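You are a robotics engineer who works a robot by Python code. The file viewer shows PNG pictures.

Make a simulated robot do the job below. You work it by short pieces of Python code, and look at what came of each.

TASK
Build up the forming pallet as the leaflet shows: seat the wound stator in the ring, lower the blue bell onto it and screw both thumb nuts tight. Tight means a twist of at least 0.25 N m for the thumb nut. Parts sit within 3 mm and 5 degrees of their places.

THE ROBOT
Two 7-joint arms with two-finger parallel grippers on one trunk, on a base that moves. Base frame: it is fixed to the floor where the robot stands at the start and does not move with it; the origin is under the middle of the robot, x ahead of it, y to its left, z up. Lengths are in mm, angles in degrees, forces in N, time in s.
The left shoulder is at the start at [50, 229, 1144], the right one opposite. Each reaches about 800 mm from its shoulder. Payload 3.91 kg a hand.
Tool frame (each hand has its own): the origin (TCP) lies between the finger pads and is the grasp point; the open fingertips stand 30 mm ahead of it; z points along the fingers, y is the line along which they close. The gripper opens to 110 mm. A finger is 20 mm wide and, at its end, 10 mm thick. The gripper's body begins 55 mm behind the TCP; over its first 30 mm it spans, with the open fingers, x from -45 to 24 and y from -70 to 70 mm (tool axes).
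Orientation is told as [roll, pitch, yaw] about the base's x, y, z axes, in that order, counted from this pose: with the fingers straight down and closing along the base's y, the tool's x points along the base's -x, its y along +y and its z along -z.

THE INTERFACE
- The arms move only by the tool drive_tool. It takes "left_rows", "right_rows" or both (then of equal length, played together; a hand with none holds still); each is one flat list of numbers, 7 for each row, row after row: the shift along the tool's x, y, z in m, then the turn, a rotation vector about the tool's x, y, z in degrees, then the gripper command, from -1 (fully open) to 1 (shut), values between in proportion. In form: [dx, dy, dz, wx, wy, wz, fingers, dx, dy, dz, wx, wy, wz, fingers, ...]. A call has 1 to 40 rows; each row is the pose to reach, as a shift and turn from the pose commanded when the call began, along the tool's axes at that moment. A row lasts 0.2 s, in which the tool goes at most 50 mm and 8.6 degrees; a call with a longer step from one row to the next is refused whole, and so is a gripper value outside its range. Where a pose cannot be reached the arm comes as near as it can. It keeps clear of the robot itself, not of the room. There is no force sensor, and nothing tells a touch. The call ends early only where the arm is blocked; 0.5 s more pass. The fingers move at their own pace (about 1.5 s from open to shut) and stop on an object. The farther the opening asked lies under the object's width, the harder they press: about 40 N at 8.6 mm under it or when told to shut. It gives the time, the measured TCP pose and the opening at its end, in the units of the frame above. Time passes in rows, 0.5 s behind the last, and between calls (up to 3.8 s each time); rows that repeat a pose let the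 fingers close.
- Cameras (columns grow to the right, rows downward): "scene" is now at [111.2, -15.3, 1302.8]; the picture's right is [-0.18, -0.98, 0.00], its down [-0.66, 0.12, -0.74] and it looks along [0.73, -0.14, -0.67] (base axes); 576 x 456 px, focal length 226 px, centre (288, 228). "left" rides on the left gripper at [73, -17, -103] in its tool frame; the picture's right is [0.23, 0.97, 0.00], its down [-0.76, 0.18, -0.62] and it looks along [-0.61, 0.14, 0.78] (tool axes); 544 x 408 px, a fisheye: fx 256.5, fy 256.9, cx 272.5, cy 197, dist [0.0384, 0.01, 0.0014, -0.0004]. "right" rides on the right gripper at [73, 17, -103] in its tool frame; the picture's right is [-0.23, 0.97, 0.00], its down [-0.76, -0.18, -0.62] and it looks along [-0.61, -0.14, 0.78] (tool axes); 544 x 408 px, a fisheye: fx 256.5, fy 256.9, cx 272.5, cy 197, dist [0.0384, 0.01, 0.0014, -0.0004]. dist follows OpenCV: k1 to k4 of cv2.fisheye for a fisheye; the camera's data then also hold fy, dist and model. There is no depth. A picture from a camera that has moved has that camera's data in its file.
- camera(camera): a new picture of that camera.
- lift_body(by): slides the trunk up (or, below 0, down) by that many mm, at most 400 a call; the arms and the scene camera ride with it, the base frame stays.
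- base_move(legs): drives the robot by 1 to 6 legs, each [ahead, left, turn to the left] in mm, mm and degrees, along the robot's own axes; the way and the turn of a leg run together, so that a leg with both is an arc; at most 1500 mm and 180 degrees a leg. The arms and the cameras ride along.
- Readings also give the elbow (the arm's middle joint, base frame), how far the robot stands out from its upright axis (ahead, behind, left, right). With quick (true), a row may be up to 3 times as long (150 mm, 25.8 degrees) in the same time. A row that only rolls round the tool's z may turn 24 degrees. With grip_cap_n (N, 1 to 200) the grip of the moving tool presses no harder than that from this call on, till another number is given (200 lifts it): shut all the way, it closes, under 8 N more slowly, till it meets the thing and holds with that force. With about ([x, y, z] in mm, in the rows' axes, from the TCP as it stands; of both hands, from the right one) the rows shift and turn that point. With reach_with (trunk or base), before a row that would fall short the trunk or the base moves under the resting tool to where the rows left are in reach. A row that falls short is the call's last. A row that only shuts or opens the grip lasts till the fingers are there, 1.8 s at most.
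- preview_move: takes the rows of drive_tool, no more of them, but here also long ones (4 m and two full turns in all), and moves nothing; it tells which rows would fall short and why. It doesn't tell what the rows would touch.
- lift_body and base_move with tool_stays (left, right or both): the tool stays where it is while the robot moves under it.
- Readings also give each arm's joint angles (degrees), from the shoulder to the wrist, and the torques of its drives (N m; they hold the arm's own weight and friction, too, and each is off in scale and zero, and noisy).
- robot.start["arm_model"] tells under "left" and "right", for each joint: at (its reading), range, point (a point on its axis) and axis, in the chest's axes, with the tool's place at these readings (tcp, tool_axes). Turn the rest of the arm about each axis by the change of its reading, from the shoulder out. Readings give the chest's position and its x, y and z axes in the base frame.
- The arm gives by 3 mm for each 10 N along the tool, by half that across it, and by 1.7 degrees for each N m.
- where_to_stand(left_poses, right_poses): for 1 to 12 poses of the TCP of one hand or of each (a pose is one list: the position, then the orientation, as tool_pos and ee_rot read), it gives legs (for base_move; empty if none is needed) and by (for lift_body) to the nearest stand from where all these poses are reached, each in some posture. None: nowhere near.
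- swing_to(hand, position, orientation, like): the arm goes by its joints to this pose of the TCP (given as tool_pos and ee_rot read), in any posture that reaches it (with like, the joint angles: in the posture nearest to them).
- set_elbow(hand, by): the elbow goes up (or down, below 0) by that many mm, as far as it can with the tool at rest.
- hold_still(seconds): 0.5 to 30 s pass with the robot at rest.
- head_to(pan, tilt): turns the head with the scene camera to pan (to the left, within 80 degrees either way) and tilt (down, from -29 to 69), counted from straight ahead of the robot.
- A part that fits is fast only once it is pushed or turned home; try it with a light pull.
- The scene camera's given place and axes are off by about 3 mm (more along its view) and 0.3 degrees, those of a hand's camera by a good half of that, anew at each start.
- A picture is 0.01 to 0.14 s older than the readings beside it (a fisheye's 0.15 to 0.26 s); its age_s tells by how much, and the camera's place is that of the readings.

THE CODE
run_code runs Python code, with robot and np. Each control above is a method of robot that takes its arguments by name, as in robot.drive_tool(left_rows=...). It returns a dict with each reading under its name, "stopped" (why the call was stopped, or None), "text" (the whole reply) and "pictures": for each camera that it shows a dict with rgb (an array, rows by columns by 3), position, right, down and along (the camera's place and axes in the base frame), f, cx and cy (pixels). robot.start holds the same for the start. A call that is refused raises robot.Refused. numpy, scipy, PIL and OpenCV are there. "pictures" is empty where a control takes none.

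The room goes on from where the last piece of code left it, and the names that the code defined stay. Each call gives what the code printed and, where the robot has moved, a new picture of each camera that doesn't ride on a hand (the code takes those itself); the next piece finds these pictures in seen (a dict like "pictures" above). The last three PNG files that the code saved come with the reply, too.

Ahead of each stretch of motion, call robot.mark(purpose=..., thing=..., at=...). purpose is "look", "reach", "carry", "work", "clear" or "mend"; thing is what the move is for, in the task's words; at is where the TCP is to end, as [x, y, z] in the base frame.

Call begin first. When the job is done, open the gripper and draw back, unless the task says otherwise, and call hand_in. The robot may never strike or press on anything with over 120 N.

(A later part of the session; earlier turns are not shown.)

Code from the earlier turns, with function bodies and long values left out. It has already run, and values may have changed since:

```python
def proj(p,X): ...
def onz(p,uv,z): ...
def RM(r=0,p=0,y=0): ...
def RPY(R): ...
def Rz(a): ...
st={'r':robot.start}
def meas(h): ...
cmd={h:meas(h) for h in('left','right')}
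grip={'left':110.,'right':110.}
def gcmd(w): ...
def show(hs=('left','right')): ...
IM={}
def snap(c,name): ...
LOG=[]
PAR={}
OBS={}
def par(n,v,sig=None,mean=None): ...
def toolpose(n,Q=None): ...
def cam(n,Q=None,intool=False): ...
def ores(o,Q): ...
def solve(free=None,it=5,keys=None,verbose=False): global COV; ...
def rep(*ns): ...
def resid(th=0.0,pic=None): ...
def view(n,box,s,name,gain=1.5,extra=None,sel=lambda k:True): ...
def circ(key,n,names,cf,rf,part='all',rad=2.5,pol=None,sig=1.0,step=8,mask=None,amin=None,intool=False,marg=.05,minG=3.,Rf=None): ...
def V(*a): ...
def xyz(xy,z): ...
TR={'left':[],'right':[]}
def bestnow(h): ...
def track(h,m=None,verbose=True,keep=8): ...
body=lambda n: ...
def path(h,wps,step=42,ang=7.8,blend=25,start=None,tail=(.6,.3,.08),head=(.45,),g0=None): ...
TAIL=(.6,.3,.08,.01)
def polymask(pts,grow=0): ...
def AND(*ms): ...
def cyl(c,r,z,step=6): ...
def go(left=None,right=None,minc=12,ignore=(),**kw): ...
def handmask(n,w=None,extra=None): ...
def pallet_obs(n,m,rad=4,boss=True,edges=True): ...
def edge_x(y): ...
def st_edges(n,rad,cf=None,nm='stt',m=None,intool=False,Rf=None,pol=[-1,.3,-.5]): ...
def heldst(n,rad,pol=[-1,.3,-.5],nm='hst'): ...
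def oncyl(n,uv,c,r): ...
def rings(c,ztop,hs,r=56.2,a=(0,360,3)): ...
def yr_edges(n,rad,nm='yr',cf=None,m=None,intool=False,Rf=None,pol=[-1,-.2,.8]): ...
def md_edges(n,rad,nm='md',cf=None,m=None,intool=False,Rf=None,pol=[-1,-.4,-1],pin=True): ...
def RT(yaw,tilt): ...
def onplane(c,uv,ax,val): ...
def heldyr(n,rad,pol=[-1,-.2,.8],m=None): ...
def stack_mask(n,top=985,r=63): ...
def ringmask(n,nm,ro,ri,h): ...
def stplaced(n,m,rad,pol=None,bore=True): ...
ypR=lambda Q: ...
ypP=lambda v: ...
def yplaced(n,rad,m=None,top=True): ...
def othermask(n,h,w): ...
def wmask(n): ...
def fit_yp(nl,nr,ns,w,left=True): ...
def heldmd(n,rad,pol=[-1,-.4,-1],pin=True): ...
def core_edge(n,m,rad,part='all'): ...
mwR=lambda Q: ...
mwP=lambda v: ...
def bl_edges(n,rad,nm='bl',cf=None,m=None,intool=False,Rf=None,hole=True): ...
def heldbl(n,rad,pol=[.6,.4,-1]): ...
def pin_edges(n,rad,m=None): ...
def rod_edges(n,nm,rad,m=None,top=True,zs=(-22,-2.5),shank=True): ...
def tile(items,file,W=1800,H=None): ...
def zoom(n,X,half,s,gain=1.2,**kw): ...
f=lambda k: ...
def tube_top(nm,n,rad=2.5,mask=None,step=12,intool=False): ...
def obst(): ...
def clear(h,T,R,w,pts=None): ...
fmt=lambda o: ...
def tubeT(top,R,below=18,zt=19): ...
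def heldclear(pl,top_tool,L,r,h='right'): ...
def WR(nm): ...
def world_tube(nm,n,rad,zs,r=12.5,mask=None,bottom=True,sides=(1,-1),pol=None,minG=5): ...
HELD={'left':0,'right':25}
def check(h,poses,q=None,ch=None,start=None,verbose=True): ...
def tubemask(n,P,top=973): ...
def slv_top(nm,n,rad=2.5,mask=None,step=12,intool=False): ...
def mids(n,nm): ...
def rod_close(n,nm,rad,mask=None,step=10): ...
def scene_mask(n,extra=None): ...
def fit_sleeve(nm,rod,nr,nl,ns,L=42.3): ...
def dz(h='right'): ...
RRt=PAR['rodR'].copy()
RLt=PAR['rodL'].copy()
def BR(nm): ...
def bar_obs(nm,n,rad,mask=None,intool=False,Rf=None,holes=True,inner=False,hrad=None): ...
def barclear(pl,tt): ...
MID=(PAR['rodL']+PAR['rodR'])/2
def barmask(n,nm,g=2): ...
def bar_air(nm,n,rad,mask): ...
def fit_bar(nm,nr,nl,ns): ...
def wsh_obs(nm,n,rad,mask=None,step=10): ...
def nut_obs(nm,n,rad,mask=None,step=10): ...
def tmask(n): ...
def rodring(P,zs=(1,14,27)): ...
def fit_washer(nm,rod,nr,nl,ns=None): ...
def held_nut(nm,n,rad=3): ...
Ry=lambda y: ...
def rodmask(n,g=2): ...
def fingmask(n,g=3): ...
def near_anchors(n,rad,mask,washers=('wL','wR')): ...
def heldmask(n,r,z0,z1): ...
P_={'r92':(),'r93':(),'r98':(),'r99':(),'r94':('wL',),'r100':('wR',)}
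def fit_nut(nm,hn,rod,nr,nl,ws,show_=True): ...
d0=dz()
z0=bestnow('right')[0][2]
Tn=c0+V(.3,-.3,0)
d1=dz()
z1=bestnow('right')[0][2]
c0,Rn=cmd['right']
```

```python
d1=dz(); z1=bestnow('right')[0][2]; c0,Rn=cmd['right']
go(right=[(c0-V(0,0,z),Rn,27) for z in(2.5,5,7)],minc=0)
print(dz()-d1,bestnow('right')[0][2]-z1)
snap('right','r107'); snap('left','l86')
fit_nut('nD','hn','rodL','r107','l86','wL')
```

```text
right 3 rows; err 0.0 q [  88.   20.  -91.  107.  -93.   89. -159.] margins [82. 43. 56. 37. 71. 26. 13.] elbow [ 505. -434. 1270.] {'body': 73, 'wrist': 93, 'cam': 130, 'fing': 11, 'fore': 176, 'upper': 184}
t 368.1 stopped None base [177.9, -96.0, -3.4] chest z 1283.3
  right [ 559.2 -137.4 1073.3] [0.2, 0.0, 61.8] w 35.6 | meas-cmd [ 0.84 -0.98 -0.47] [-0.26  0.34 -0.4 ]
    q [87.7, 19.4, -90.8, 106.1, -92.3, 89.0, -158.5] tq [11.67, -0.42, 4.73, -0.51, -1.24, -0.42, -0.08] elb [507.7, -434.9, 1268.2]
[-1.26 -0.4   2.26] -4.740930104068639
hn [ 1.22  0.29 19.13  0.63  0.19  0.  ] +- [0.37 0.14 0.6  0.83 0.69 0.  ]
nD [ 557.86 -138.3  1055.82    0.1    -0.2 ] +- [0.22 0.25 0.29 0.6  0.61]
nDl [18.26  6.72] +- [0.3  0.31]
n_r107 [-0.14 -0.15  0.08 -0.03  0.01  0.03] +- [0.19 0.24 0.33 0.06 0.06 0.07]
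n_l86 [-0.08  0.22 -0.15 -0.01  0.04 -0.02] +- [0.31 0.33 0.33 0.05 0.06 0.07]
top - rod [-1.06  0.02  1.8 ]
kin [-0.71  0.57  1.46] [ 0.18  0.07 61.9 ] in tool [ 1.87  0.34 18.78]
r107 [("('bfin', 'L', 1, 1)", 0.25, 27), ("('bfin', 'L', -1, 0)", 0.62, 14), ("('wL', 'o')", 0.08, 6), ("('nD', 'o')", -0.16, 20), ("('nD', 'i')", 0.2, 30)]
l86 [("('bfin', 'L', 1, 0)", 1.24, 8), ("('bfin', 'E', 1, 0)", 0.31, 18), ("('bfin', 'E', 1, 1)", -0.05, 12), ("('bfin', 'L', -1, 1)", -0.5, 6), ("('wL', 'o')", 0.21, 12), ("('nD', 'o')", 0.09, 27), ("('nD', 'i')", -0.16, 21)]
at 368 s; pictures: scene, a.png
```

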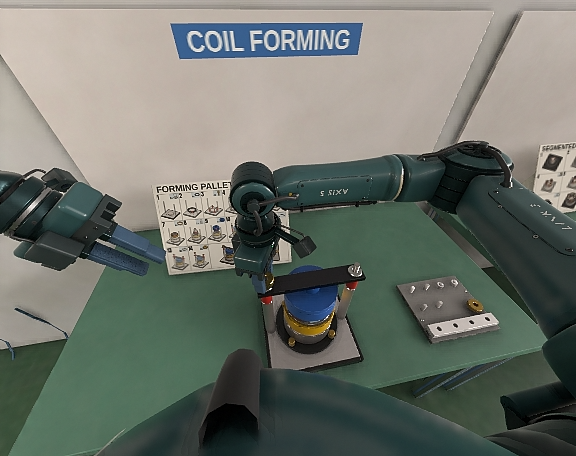

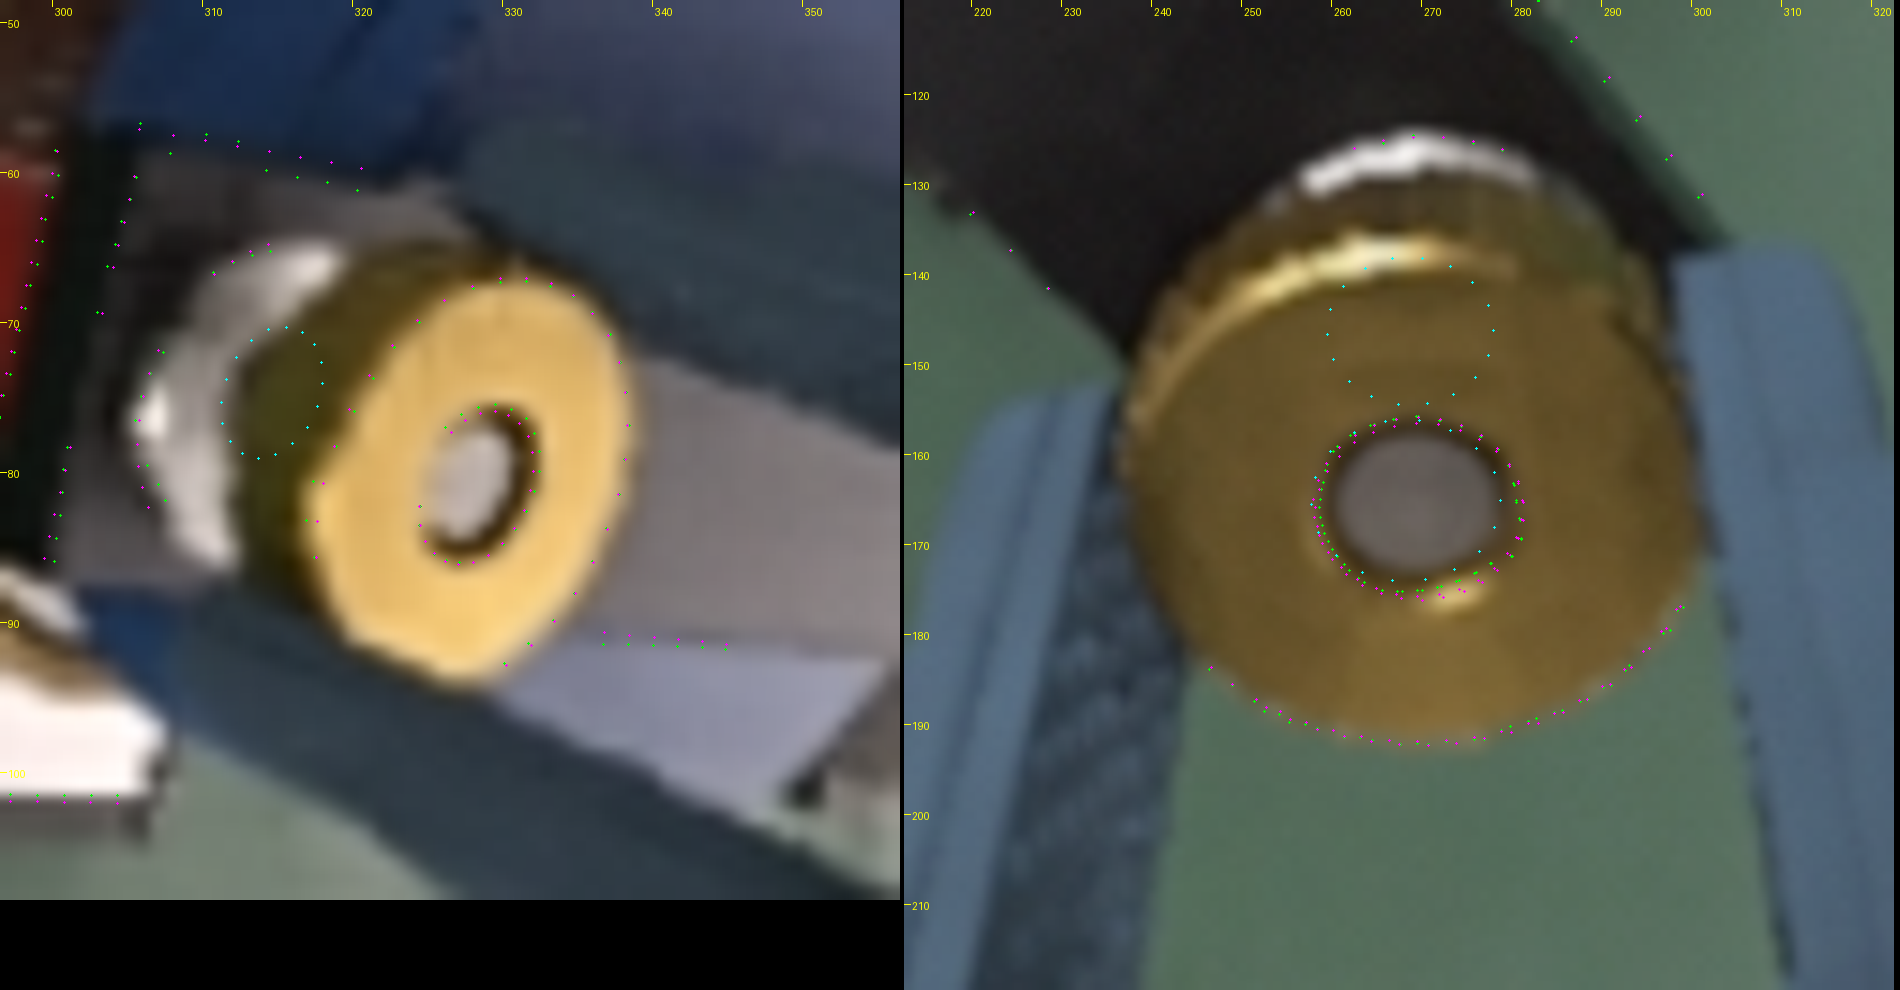

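```python
show(['right'])
rows=[]
for i in range(1,15): rows+=[0,0,1.2e-3*i/14,0,0,318*i/14,gcmd(27)]
print(robot.preview_move(right_rows=[float(v) for v in rows])['text'])
print(st['r']['text'])
```

```text
t 368.1 stopped None base [177.9, -96.0, -3.4] chest z 1283.3
  right [ 559.2 -137.4 1073.3] [0.2, 0.0, 61.8] w 35.6 | meas-cmd [ 0.84 -0.98 -0.47] [-0.26  0.34 -0.4 ]
    q [87.7, 19.4, -90.8, 106.1, -92.3, 89.0, -158.5] tq [11.67, -0.42, 4.73, -0.51, -1.24, -0.42, -0.08] elb [507.7, -434.9, 1268.2]
every row is in reach
time: 368.1
left_tool_pos: [545.3, 41.9, 1191.4]
left_ee_rot: [35.0, 3.1, 175.9]
left_width: 31.3
left_joint angles: [102.0, 69.3, -90.2, 126.0, -62.2, 65.8, 52.8]
left_joint torques: [7.73, -0.9, 6.94, -1.72, 0.24, -0.53, 0.06]
left_elbow: [380.4, 403.8, 1309.1]
right_tool_pos: [559.2, -137.4, 1073.3]
right_ee_rot: [0.2, 0.0, 61.8]
right_width: 35.6
right_joint angles: [87.7, 19.4, -90.8, 106.1, -92.3, 89.0, -158.5]
right_joint torques: [11.67, -0.42, 4.73, -0.51, -1.24, -0.42, -0.08]
right_elbow: [507.7, -434.9, 1268.2]
right joints allow a turn about the tool's z of: [330.0, -10.0]
trunk travel left (down, up): [-504.0, -1.0]
robot x, y, heading: [177.9, -96.0, -3.4]
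stands out: [456.0, 295.0, 573.0, 364.0]
chest position: [174.2, -100.1, 1283.3]
chest axes: [[0.9982, -0.0594, 0.0008], [0.0594, 0.9982, 0.0003], [-0.0008, -0.0002, 1.0]]
head pan, tilt: [-10.6, 42.3]
at 368 s; pictures: scene
```

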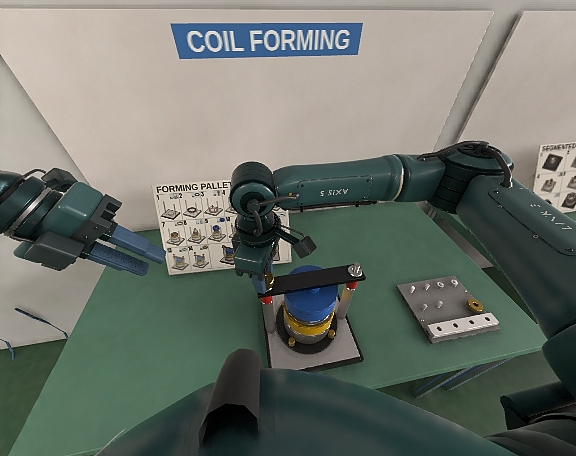

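```python
def roll_rows(deg,feed,w,c=(0,0),step=23.5,ease=True):
    n=max(1,int(np.ceil(abs(deg)/step))); v=np.ones(n)
    if ease and n>2:
        v=np.r_[.55,np.ones(int(np.ceil(abs(deg)/step-1.05))),.5]
    s=np.cumsum(v)/v.sum(); c=V(c[0],c[1],0); out=[]
    for f in s: out.append((c-Rz(deg*f)@c+V(0,0,feed*f),deg*f,w))
    return out
def run_rows(rr,**kw):
    p0,R0_=cmd['right']; rows=[]
    for t,a_,w in rr: rows+=[t[0]/1000,t[1]/1000,t[2]/1000,0,0,a_,gcmd(w)]
    r=robot.drive_tool(right_rows=[float(v) for v in rows],**kw); st['r']=r
    t,a_,w=rr[-1]; cmd['right']=(p0+R0_@t,R0_@Rz(a_)); grip['right']=w
    LOG.append(({k:v for k,v in r.items() if k not in('pictures','text')},{h:(cmd[h][0].copy(),cmd[h][1].copy()) for h in cmd}))
    if r['stopped']: print('STOPPED',r['text'])
    show(['right']); return r
robot.mark(purpose='work',thing='thumb nut',at=[559,-138,1067])
r=run_rows(roll_rows(320,1.2,27,(1.1,.15)))
print(dz()); snap('right','r108'); snap('left','l87')
fit_nut('nE','hn','rodL','r108','l87','wL')
```

```text
t 371.5 stopped None base [177.9, -96.0, -3.4] chest z 1286.1
  right [ 559.3 -137.  1072.8] [0.0, -0.2, 102.3] w 35.5 | meas-cmd [ 1.67 -0.79  0.23] [-0.15  0.2   0.1 ]
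    q [79.0, 19.0, -82.4, 106.3, -98.8, 96.6, 160.4] tq [12.55, -0.72, 6.06, 0.43, -1.16, -0.26, 0.01] elb [503.5, -429.7, 1229.7]
[ 0.86 -0.14  0.73]
hn [ 1.3   0.31 19.12  0.61  0.16  0.  ] +- [0.36 0.13 0.59 0.77 0.67 0.  ]
nE [ 558.53 -137.89 1054.43   -0.02   -0.17] +- [0.26 0.35 0.36 0.58 0.63]
nEl [18.55  6.77] +- [0.34 0.3 ]
n_r108 [ 0.24  0.02  0.   -0.   -0.05  0.01] +- [0.24 0.38 0.37 0.08 0.07 0.08]
n_l87 [-0.12  0.13 -0.07 -0.03  0.07 -0.04] +- [0.31 0.33 0.33 0.05 0.06 0.07]
top - rod [-0.39  0.43  0.41]
kin [-0.38  0.82  0.1 ] [ -0.04  -0.12 102.37] in tool [ 1.68  0.41 18.8 ]
r108 [("('bfin', 'L', 1, 1)", 0.68, 3), ("('bfin', 'L', -1, 1)", -1.07, 3), ("('nE', 'o')", -0.0, 20), ("('nE', 'i')", -0.15, 30)]
l87 [("('bfin', 'L', 1, 0)", -0.32, 4), ("('bfin', 'E', 1, 0)", 0.32, 18), ("('bfin', 'E', 1, 1)", 0.1, 11), ("('bfin', 'L', -1, 1)", -0.33, 5), ("('wL', 'o')", -0.02, 10), ("('nE', 'o')", 0.04, 24), ("('nE', 'i')", -0.23, 24)]
at 371 s; pictures: scene, a.png
```

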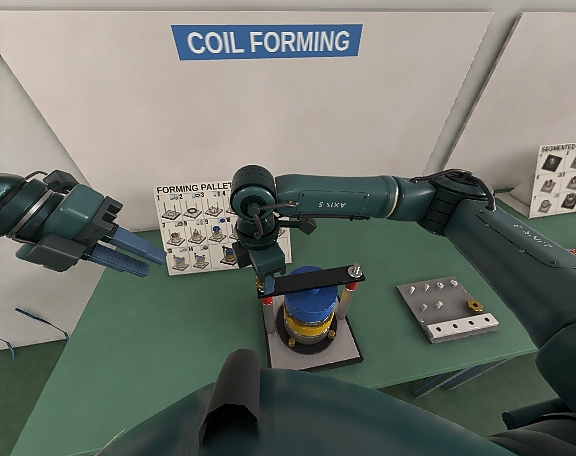

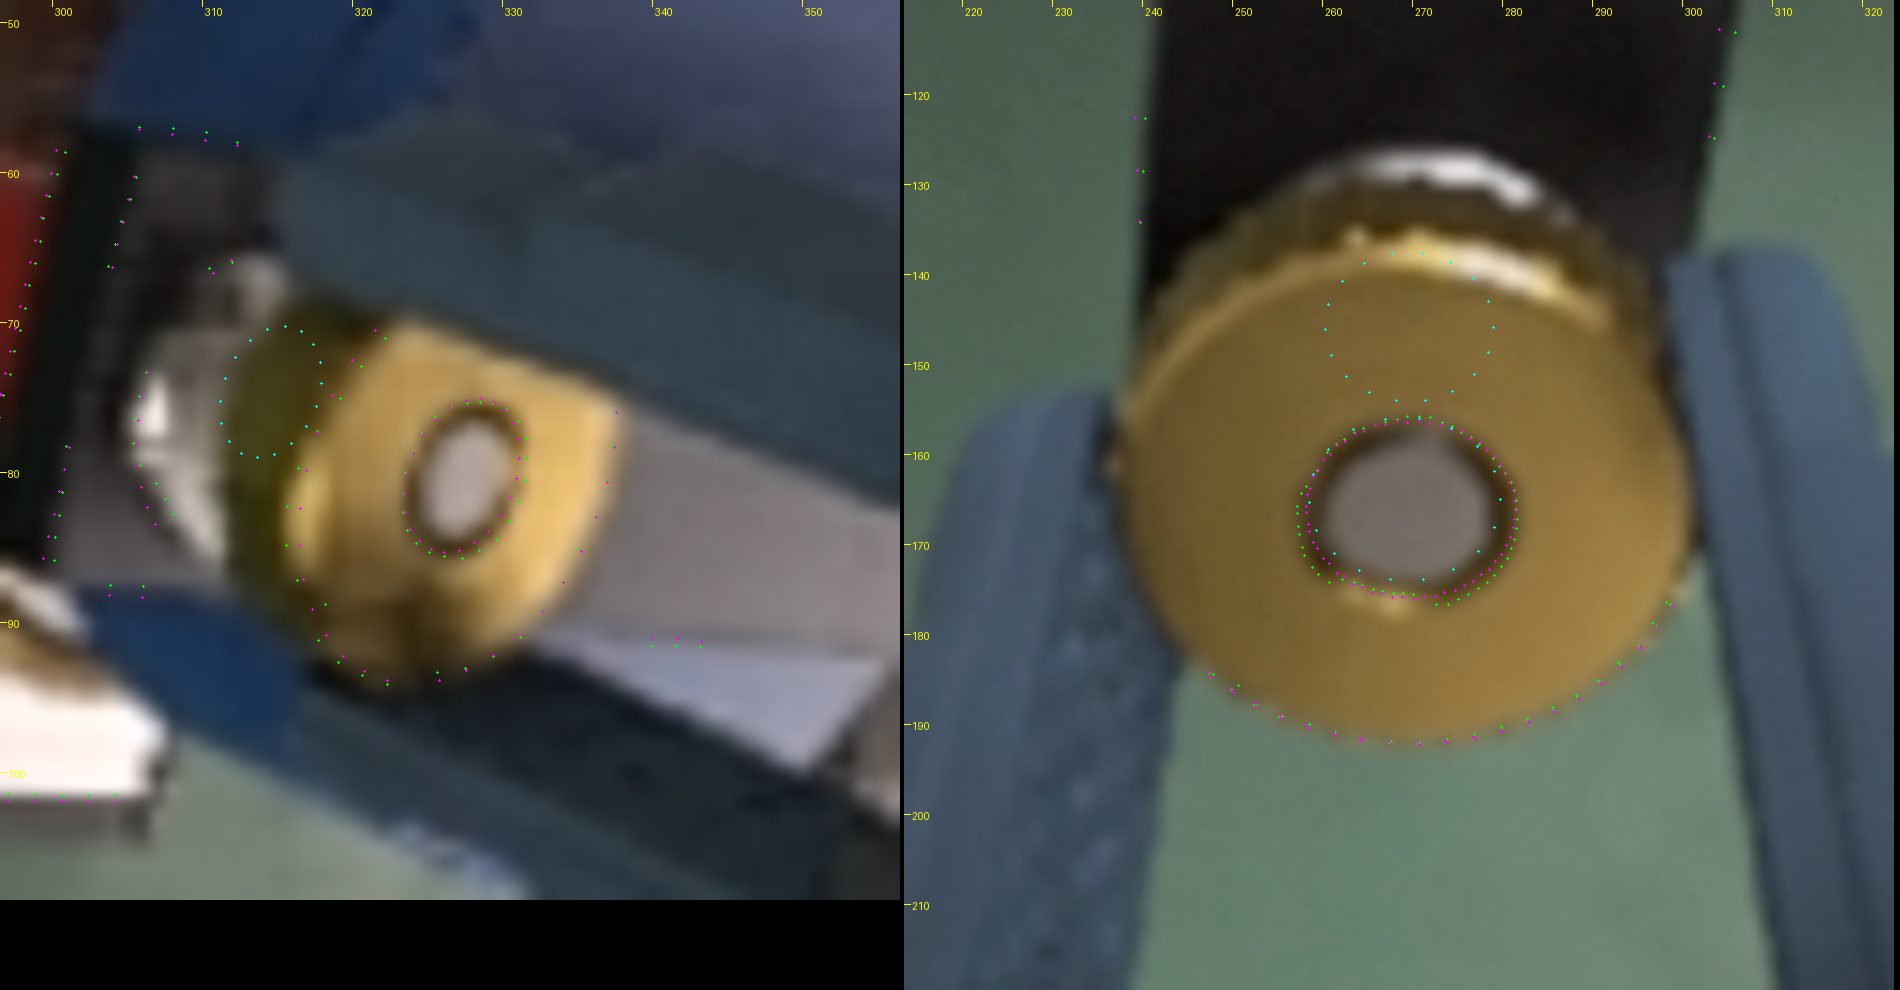

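```python
def stroke_rows(back,fwd,shift=(0,0,0),feed=1.4,w=31,wo=46):
    sh=V(*shift); rr=[(V(0,0,0),0,wo)]
    b=roll_rows(-back,0,wo); rr+=[(sh*min(1,(i+1)/6),a_,wo) for i,(t,a_,_) in enumerate(b)]
    rr+=[(sh,-back,w)]
    rr+=[(sh+V(0,0,t[2]),-back+a_,w) for t,a_,_ in roll_rows(fwd,feed,w)]
    return rr
robot.mark(purpose='work',thing='thumb nut',at=[559,-138,1066])
rr=stroke_rows(322,322,(1.0,.2,-1.2)); print(len(rr))
r=run_rows(rr)
print(dz()); snap('right','r109'); snap('left','l88')
fit_nut('nF','hn','rodL','r109','l88','wL')
```

```text
32
t 379.1 stopped None base [178.0, -95.9, -3.4] chest z 1283.8
  right [ 557.6 -138.  1072. ] [0.0, -0.4, 102.2] w 36.2 | meas-cmd [-0.05 -0.78 -0.36] [0.04 0.24 0.  ]
    q [78.9, 19.4, -82.6, 106.6, -98.9, 96.1, 160.5] tq [12.85, -0.45, 6.29, 0.72, -0.56, 0.27, 0.01] elb [501.4, -430.8, 1228.6]
[ 0.05 -0.3  -0.99]
hn [ 1.25  0.27 19.04  0.52  0.31  0.  ] +- [0.36 0.12 0.58 0.73 0.65 0.  ]
nF [ 558.4  -138.04 1053.04    0.16   -0.08] +- [0.27 0.36 0.36 0.59 0.64]
nFl [18.4   6.78] +- [0.35 0.3 ]
n_r109 [ 0.64 -0.03 -0.11 -0.01 -0.06  0.01] +- [0.25 0.38 0.38 0.08 0.07 0.08]
n_l88 [-0.31 -0.06  0.14 -0.07  0.07 -0.07] +- [0.32 0.33 0.33 0.05 0.06 0.07]
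top - rod [-0.52  0.28 -0.98]
kin [-0.57 -0.12 -1.29] [ -0.11  -0.36 102.2 ] in tool [ 0.87  0.13 18.73]
r109 [("('bfin', 'L', 1, 1)", 0.98, 4), ("('bfin', 'L', -1, 1)", -1.49, 3), ("('nF', 'o')", -0.04, 20), ("('nF', 'i')", -0.79, 28)]
l88 [("('bfin', 'L', 1, 0)", 0.72, 2), ("('bfin', 'E', 1, 0)", 0.27, 18), ("('bfin', 'E', 1, 1)", -0.13, 10), ("('bfin', 'L', -1, 1)", -0.25, 6), ("('wL', 'o')", -0.27, 8), ("('nF', 'o')", 0.1, 23), ("('nF', 'i')", -0.17, 24)]
at 379 s; pictures: scene, a.png
```

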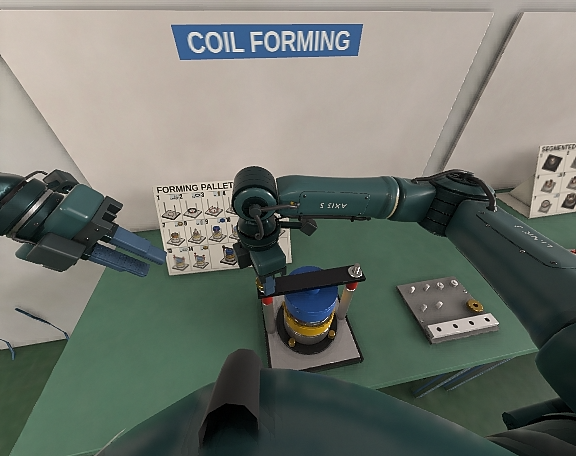

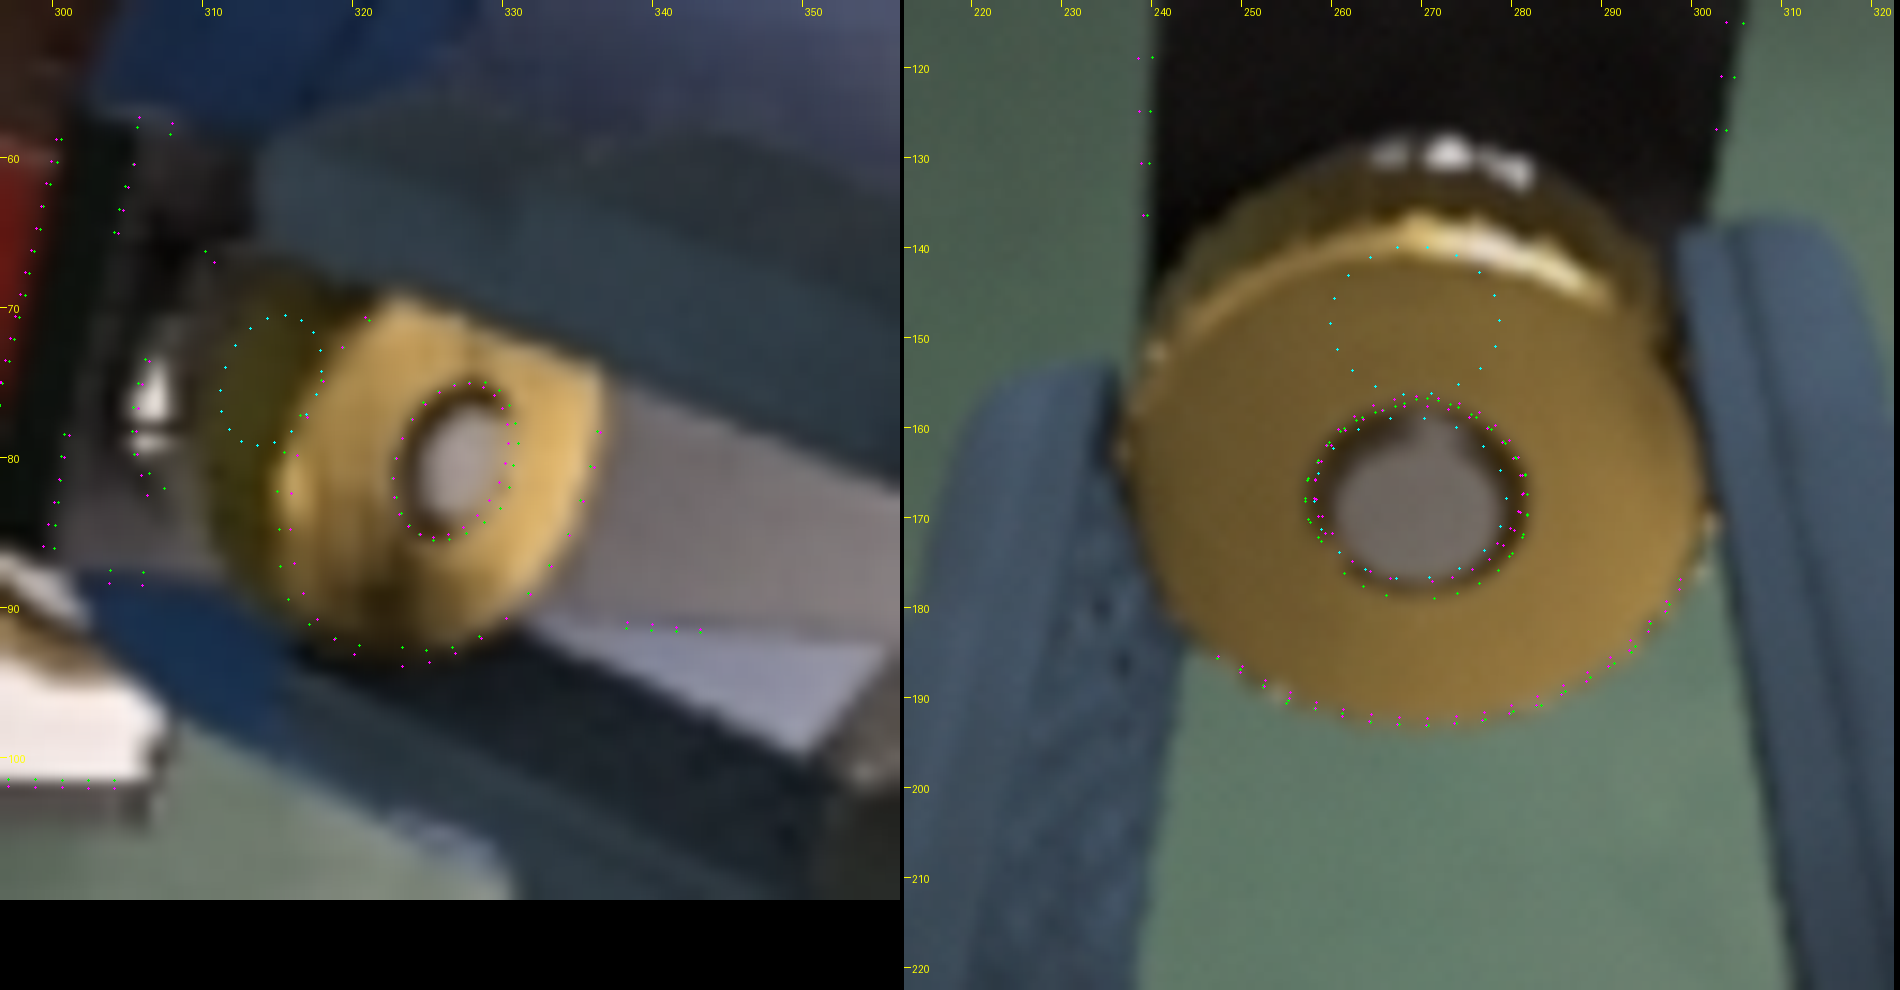

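```python
tq7=lambda:st['r']['right_joint torques'][6]
r=run_rows(stroke_rows(322,322,feed=1.5)); snap('right','r110'); snap('left','l89'); fit_nut('nG','hn','rodL','r110','l89','wL',show_=False)
if abs(tq7())<.15:
    r=run_rows(stroke_rows(322,322,feed=1.5)); snap('right','r111'); snap('left','l90'); fit_nut('nH','hn','rodL','r111','l90','wL')
```

```text
t 386.7 stopped None base [178.0, -95.9, -3.4] chest z 1284.0
  right [ 557.9 -138.6 1068.4] [0.0, -0.4, 102.0] w 36.4 | meas-cmd [ 0.25 -1.39 -2.46] [ 0.04  0.24 -0.2 ]
    q [78.4, 19.3, -82.4, 106.6, -99.4, 96.3, 160.6] tq [12.8, -0.77, 6.02, 0.62, -0.6, 0.1, 0.05] elb [501.6, -431.1, 1227.2]
hn [ 1.28  0.25 18.94  0.37  0.25  0.  ] +- [0.35 0.12 0.58 0.7  0.64 0.  ]
nG [ 558.65 -138.85 1050.7     0.22   -0.11] +- [0.24 0.36 0.36 0.62 0.64]
nGl [18.4   6.57] +- [0.34 0.32]
n_r110 [ 0.6  -0.06 -0.09 -0.   -0.05  0.03] +- [0.19 0.37 0.36 0.08 0.06 0.08]
n_l89 [-0.21 -0.09  0.11 -0.08  0.07 -0.06] +- [0.32 0.33 0.34 0.05 0.06 0.07]
top - rod [-0.27 -0.53 -3.32]
kin [-0.26 -0.4  -4.44] [ -0.07  -0.36 102.11] in tool [ 1.4   0.29 17.82]
r110 [("('bfin', 'L', 1, 1)", 0.69, 8), ("('bfin', 'L', -1, 1)", -0.77, 9), ("('nG', 'o')", -0.08, 19), ("('nG', 'i')", -0.71, 22)]
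l89 [("('bfin', 'L', 1, 0)", -0.0, 3), ("('bfin', 'E', 1, 0)", 0.17, 18), ("('bfin', 'E', 1, 1)", -0.32, 11), ("('bfin', 'L', -1, 1)", -0.33, 5), ("('nG', 'o')", 0.11, 24), ("('nG', 'i')", -0.19, 23)]
t 394.5 stopped None base [178.0, -95.9, -3.4] chest z 1284.6
  right [ 557.9 -136.6 1068.9] [0.0, -0.4, 102.3] w 36.5 | meas-cmd [ 0.25  0.61 -0.46] [0.04 0.24 0.1 ]
    q [79.2, 19.4, -83.1, 106.5, -98.7, 95.5, 160.5] tq [13.41, 0.17, 6.66, 0.61, -0.92, 0.08, 0.05] elb [501.2, -435.2, 1231.0]
hn [ 1.33  0.28 18.89  0.53  0.37  0.  ] +- [0.35 0.11 0.57 0.67 0.63 0.  ]
nH [ 559.11 -137.8  1050.37    0.17   -0.24] +- [0.27 0.38 0.38 0.64 0.65]
nHl [18.49  6.25] +- [0.35 0.35]
n_r111 [ 0.27  0.03 -0.05 -0.   -0.03  0.01] +- [0.22 0.39 0.37 0.08 0.07 0.08]
n_l90 [-0.24  0.03  0.07 -0.06  0.08 -0.06] +- [0.32 0.33 0.34 0.05 0.06 0.07]
top - rod [ 0.19  0.52 -3.65]
kin [ 0.28  0.81 -3.75] [ -0.07  -0.4  102.25] in tool [ 1.6   0.43 18.79]
r111 [("('bfin', 'L', 1, 1)", 0.57, 6), ("('bfin', 'L', -1, 1)", -0.72, 4), ("('nH', 'o')", -0.02, 20), ("('nH', 'i')", -0.99, 17)]
l90 [("('bfin', 'L', 1, 0)", -0.4, 3), ("('bfin', 'E', 1, 0)", 0.36, 18), ("('bfin', 'E', 1, 1)", -0.2, 12), ("('bfin', 'L', -1, 1)", 0.09, 4), ("('nH', 'o')", 0.05, 23), ("('nH', 'i')", 0.08, 19)]
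at 395 s; pictures: scene, a.png
```

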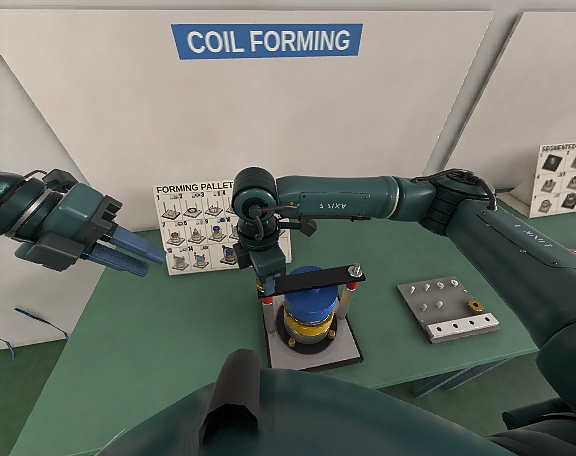

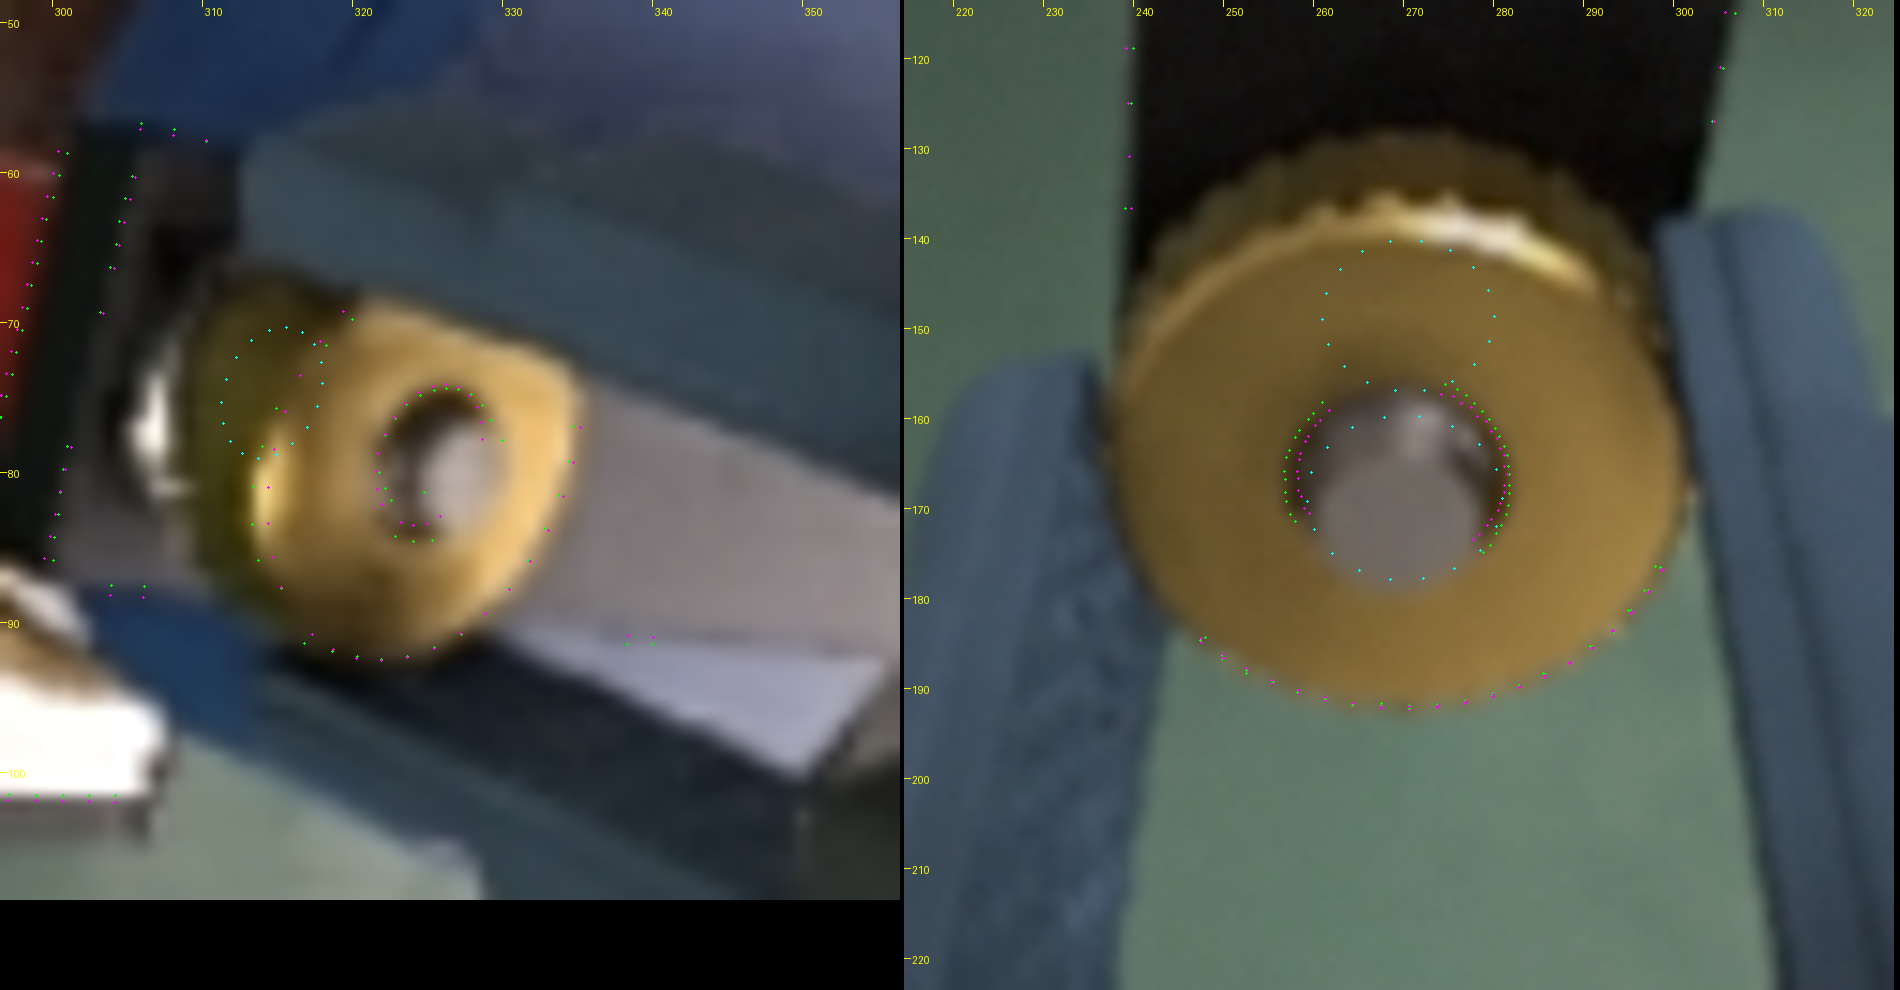

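```python
r=run_rows(stroke_rows(322,322,feed=1.4)); snap('right','r112'); snap('left','l91'); fit_nut('nI','hn','rodL','r112','l91','wL')
```

```text
t 402.4 stopped None base [178.0, -95.9, -3.4] chest z 1284.2
  right [ 559.2 -137.7 1066.6] [0.0, 0.0, 102.8] w 36.4 | meas-cmd [ 1.54 -0.5  -1.36] [-0.35  0.16  0.6 ]
    q [79.3, 19.2, -83.4, 106.5, -98.9, 95.7, 160.1] tq [12.95, -1.17, 6.42, 0.85, -0.55, -0.23, 0.33] elb [502.9, -431.7, 1226.7]
hn [ 1.4   0.32 18.78  0.54  0.19  0.  ] +- [0.35 0.11 0.57 0.66 0.63 0.  ]
nI [ 559.14 -138.89 1048.31    0.1    -0.19] +- [0.25 0.37 0.37 0.65 0.65]
nIl [18.55  6.17] +- [0.34 0.35]
n_r112 [-0.01 -0.13 -0.09 -0.02  0.01  0.03] +- [0.18 0.37 0.36 0.08 0.06 0.08]
n_l91 [-0.3  -0.01  0.11 -0.07  0.1  -0.07] +- [0.32 0.33 0.34 0.05 0.06 0.07]
top - rod [ 0.22 -0.57 -5.71]
kin [ 0.41 -0.53 -6.52] [  0.01  -0.01 102.78] in tool [ 1.4   0.51 17.97]
r112 [("('bfin', 'L', 1, 1)", 0.12, 11), ("('bfin', 'L', -1, 1)", -0.27, 12), ("('nI', 'o')", -0.04, 20), ("('nI', 'i')", -1.05, 15)]
l91 [("('bfin', 'L', 1, 0)", 0.06, 2), ("('bfin', 'E', 1, 0)", 0.34, 18), ("('bfin', 'E', 1, 1)", -0.34, 12), ("('bfin', 'L', -1, 1)", 0.7, 2), ("('nI', 'o')", 0.01, 24), ("('nI', 'i')", 0.06, 21)]
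at 402 s; pictures: scene, a.png
```

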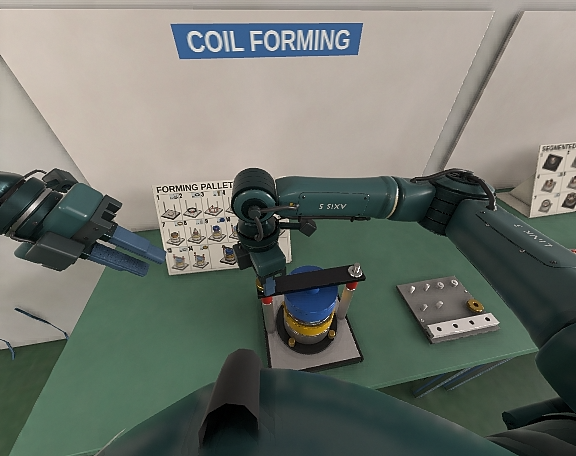

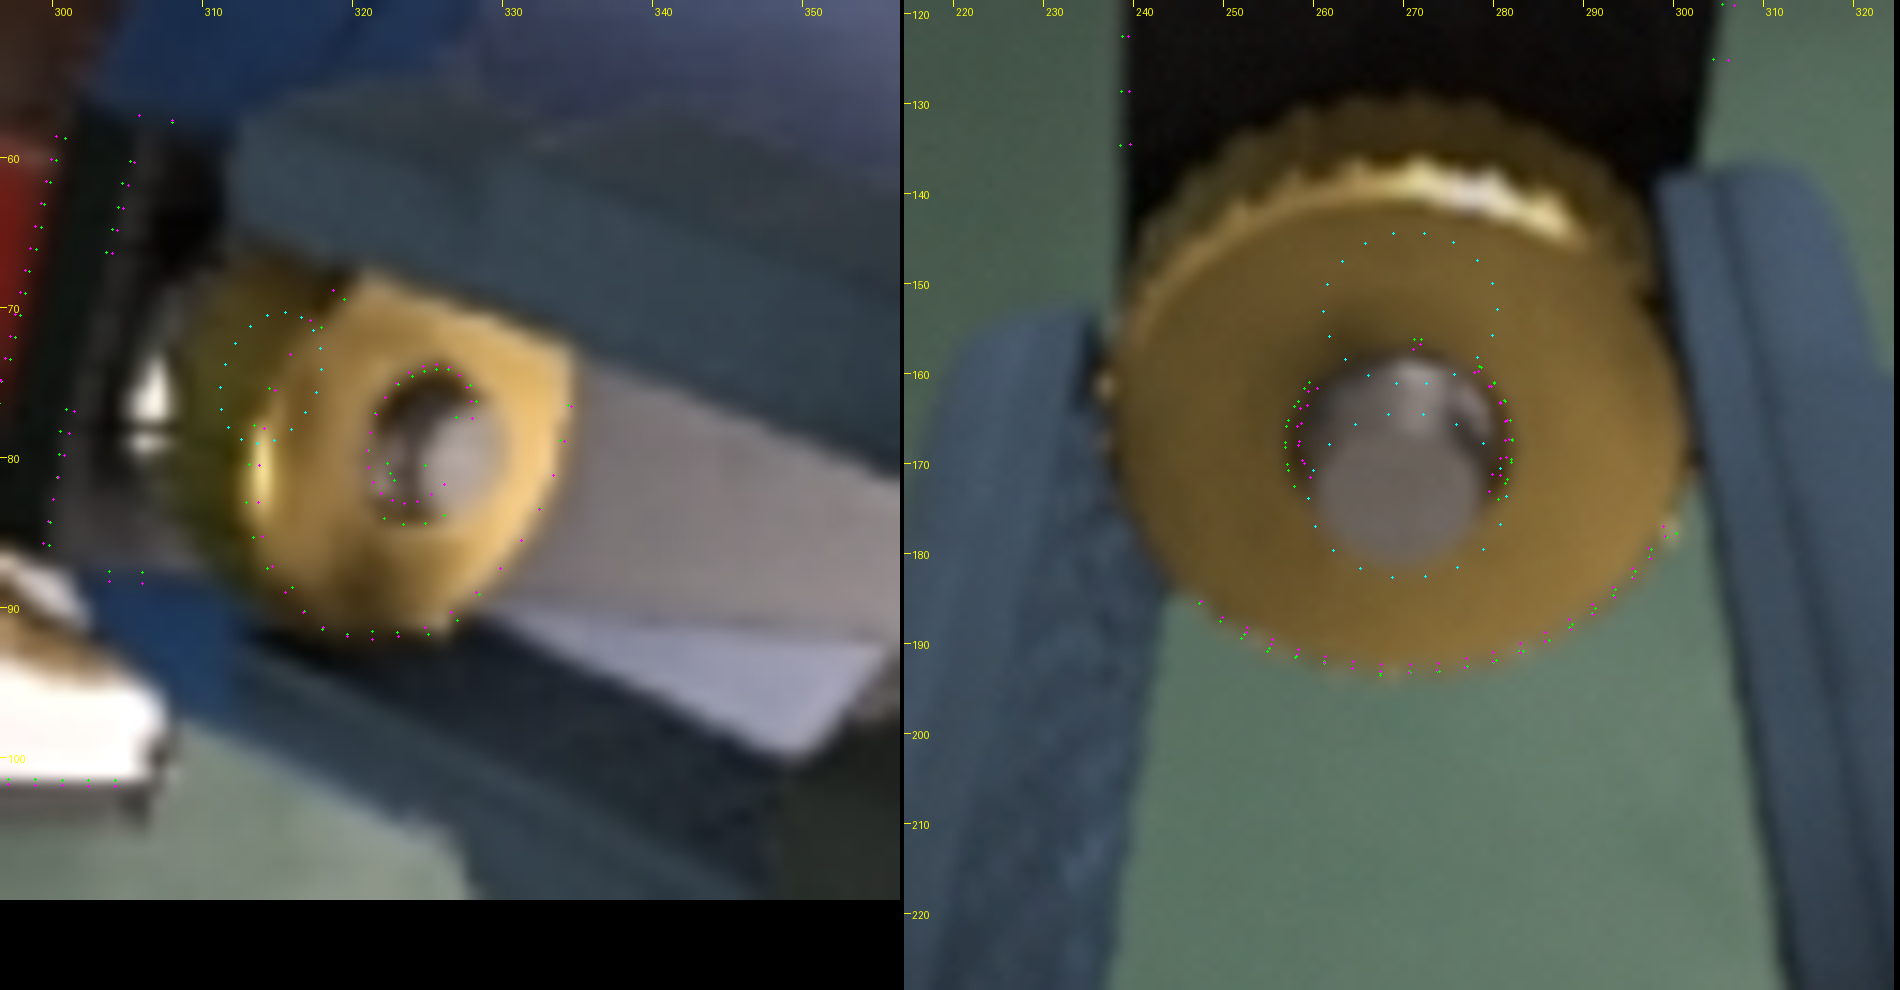

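```python
print([l for l in st['r']['text'].split('\n') if 'allow' in l])
r=run_rows([(V(0,0,0),0,25),(V(0,0,0),4.5,25),(V(0,0,0),9,25)]); snap('right','r113')
tile([view(n,(225,120,315,200),10,None,gain=1.3,sel=lambda k:False) for n in('r112','r113')],'a.png',W=1810)
```

```text
["right joints allow a turn about the tool's z of: [10.0, -330.0]"]
t 403.3 stopped None base [178.0, -95.9, -3.4] chest z 1284.2
  right [ 559.2 -137.4 1066.7] [-0.1, -0.4, 94.0] w 36.5 | meas-cmd [ 1.54 -0.2  -1.26] [0.05 0.08 0.8 ]
    q [78.8, 19.2, -82.9, 106.5, -99.1, 95.9, 168.6] tq [13.48, -0.98, 6.29, 0.75, -0.49, -0.15, 0.48] elb [499.0, -431.5, 1227.7]
at 403 s; pictures: scene, a.png
```

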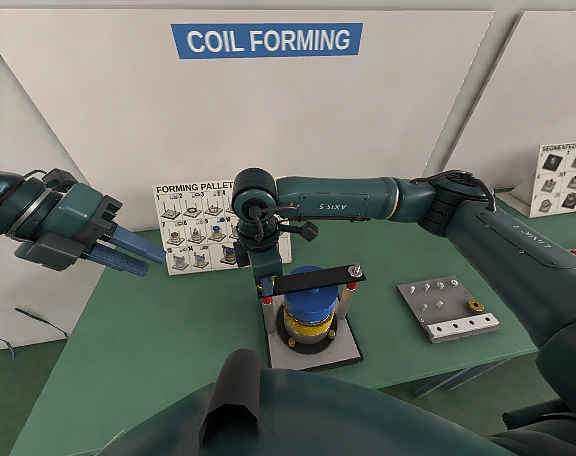

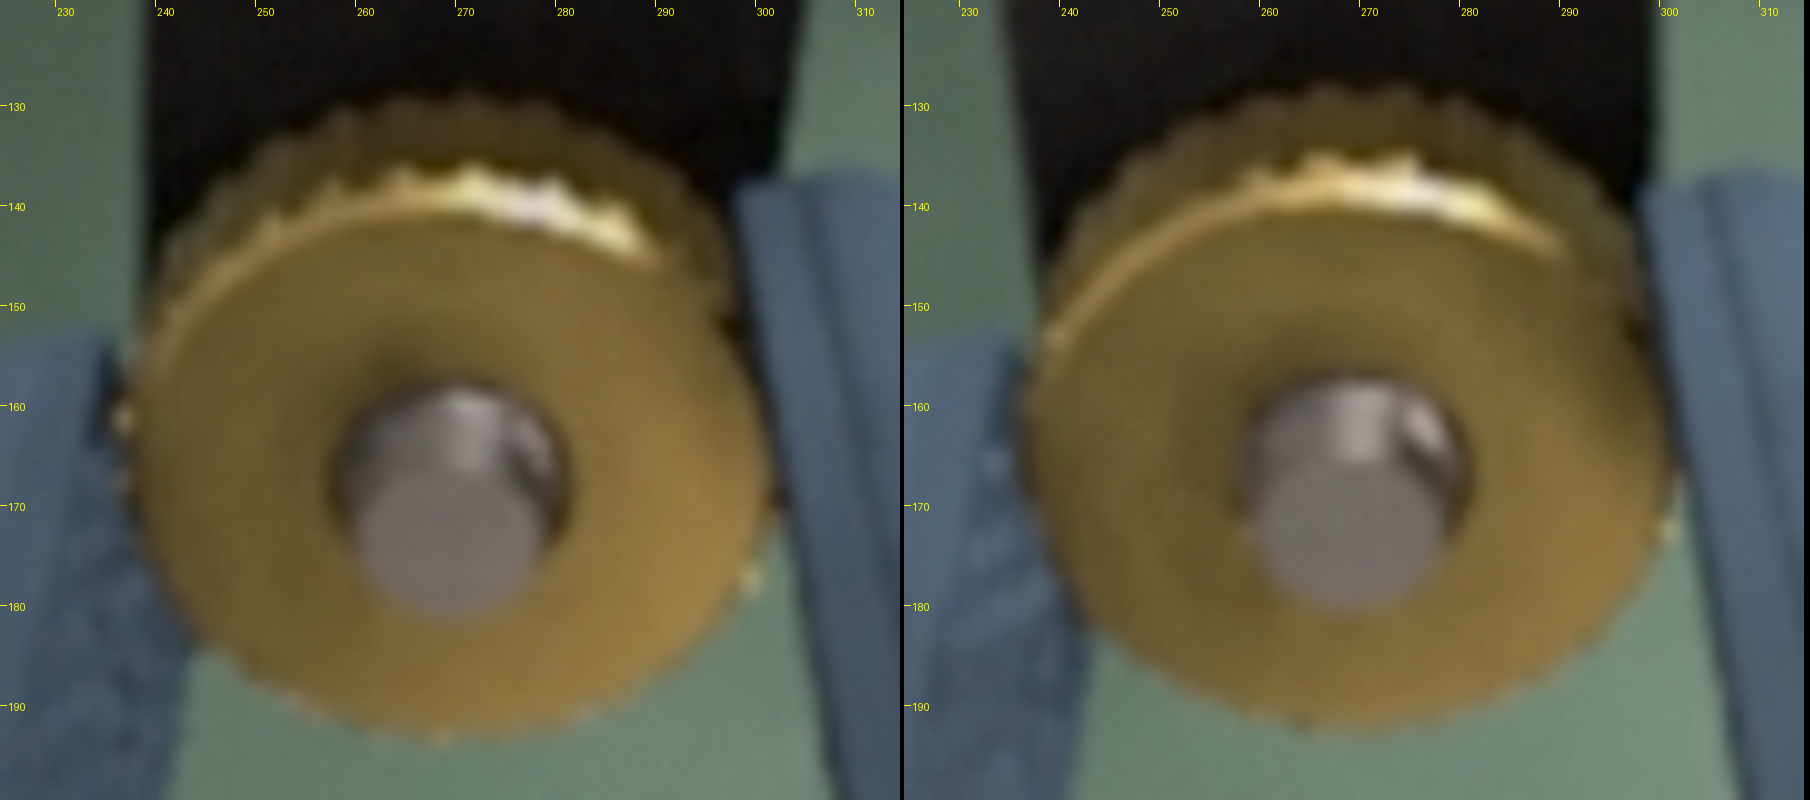

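```python
print(onz(cam('r101'),np.array([[205,178],[185,90.]]),829))
c0,Rn=cmd['right']; N1=PAR['nut1'].copy(); RN=RM(0,0,-172); GN=xyz(N1,848.3); HELD['right']=0
plS=path('right',[(xyz(c0,1100),Rn,47,26),(V(556,-200,1112),RM(0,0,-255),48),(V(545,-400,1112),RM(0,0,-222),50),(V(500,-640,1010),RM(0,0,-182),50),(GN+V(0,10,75),RN,50),(GN+V(0,0,28),RN,50,25)],g0=46,tail=TAIL,blend=20)
check('right',plS); print([min(clear('right',T,R,w).values()) for T,R,w in plS])
robot.mark(purpose='clear',thing='thumb nut',at=[559,-138,1100])
run_rows([(V(0,0,0),0,46)])
robot.mark(purpose='reach',thing='second thumb nut',at=[float(v) for v in GN])
go(right=plS,minc=6)
TR['right']=[]; track('right')
n='r114'; snap('right',n); m=handmask(n)
for rad in(6,3,2):
    nut_obs('nut1',n,rad,m,step=8); solve(['n_'+n])
x=mids(n,'nut1'); print('in tool',x); rep('n_'+n); resid(0,n)
view(n,(100,30,400,260),5,'a.png',gain=1.4); snap('left','l92'); snap('scene','s65')
tile([zoom('l92',RLt-V(0,0,20),40,11,gain=1.2),zoom('s65',MID-V(0,0,20),65,7,gain=1.2)],'b.png',W=1810)
```

```text
[[ 454.4  -698.8   829.  ]
 [ 459.77 -634.08  829.  ]]
right 23 rows; err 0.0 q [ 55.  80. -92.  68. -81.  54. -27.] margins [88. 42. 55. 23. 65. 15.  2.] elbow [ 255. -635. 1241.] {'body': 73, 'wrist': 93, 'cam': 130, 'fing': 17, 'fore': 156, 'upper': 150}
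[17, 25, 41, 55, 55, 32, 34, 34, 50, 76, 105, 128, 156, 186, 216, 240, 267, 291, 299, 302, 304, 304, 304]
t 404.1 stopped None base [178.0, -96.0, -3.4] chest z 1284.2
  right [ 560.5 -137.1 1067.7] [0.1, -0.2, 92.8] w 46.2 | meas-cmd [ 2.84  0.1  -0.26] [-0.16  0.27 -0.4 ]
    q [78.8, 19.2, -82.8, 106.3, -99.2, 96.0, 169.7] tq [12.33, -1.57, 5.64, 2.0, -0.05, 0.09, 0.02] elb [499.9, -432.3, 1226.6]
right 23 rows; err 0.0 q [ 55.  80. -92.  68. -80.  54. -27.] margins [88. 42. 55. 23. 65. 15.  2.] elbow [ 255. -635. 1241.] {'body': 73, 'wrist': 93, 'cam': 130, 'fing': 17, 'fore': 155, 'upper': 149}
t 408.7 stopped None base [178.0, -96.0, -3.4] chest z 1286.1
  right [ 479.8 -733.   875.9] [0.1, -0.5, -171.9] w 49.3 | meas-cmd [ 0.13 -1.69 -0.4 ] [-0.17  0.48  0.1 ]
    q [54.4, 79.5, -91.5, 67.1, -80.8, 54.2, -26.6] tq [6.74, 7.5, 4.29, 0.08, -0.04, 0.06, -0.03] elb [254.0, -634.6, 1239.1]
track right [ 0.55 -1.7   0.76 -0.12  0.34  0.01] resid [0. 0. 0.] [-0. -0. -0.]
in tool [ 0.44 -0.83 48.79]
n_r114 [-0.51  0.61  0.31  0.02  0.02  0.  ] +- [0.24 0.17 0.34 0.08 0.08 0.08]
(('nut1', 'o'), 'r114') rms 0.34 med 0.07 n 26
(('nut1', 'i'), 'r114') rms 0.41 med -0.00 n 23
at 409 s; pictures: scene, a.png, b.png
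```

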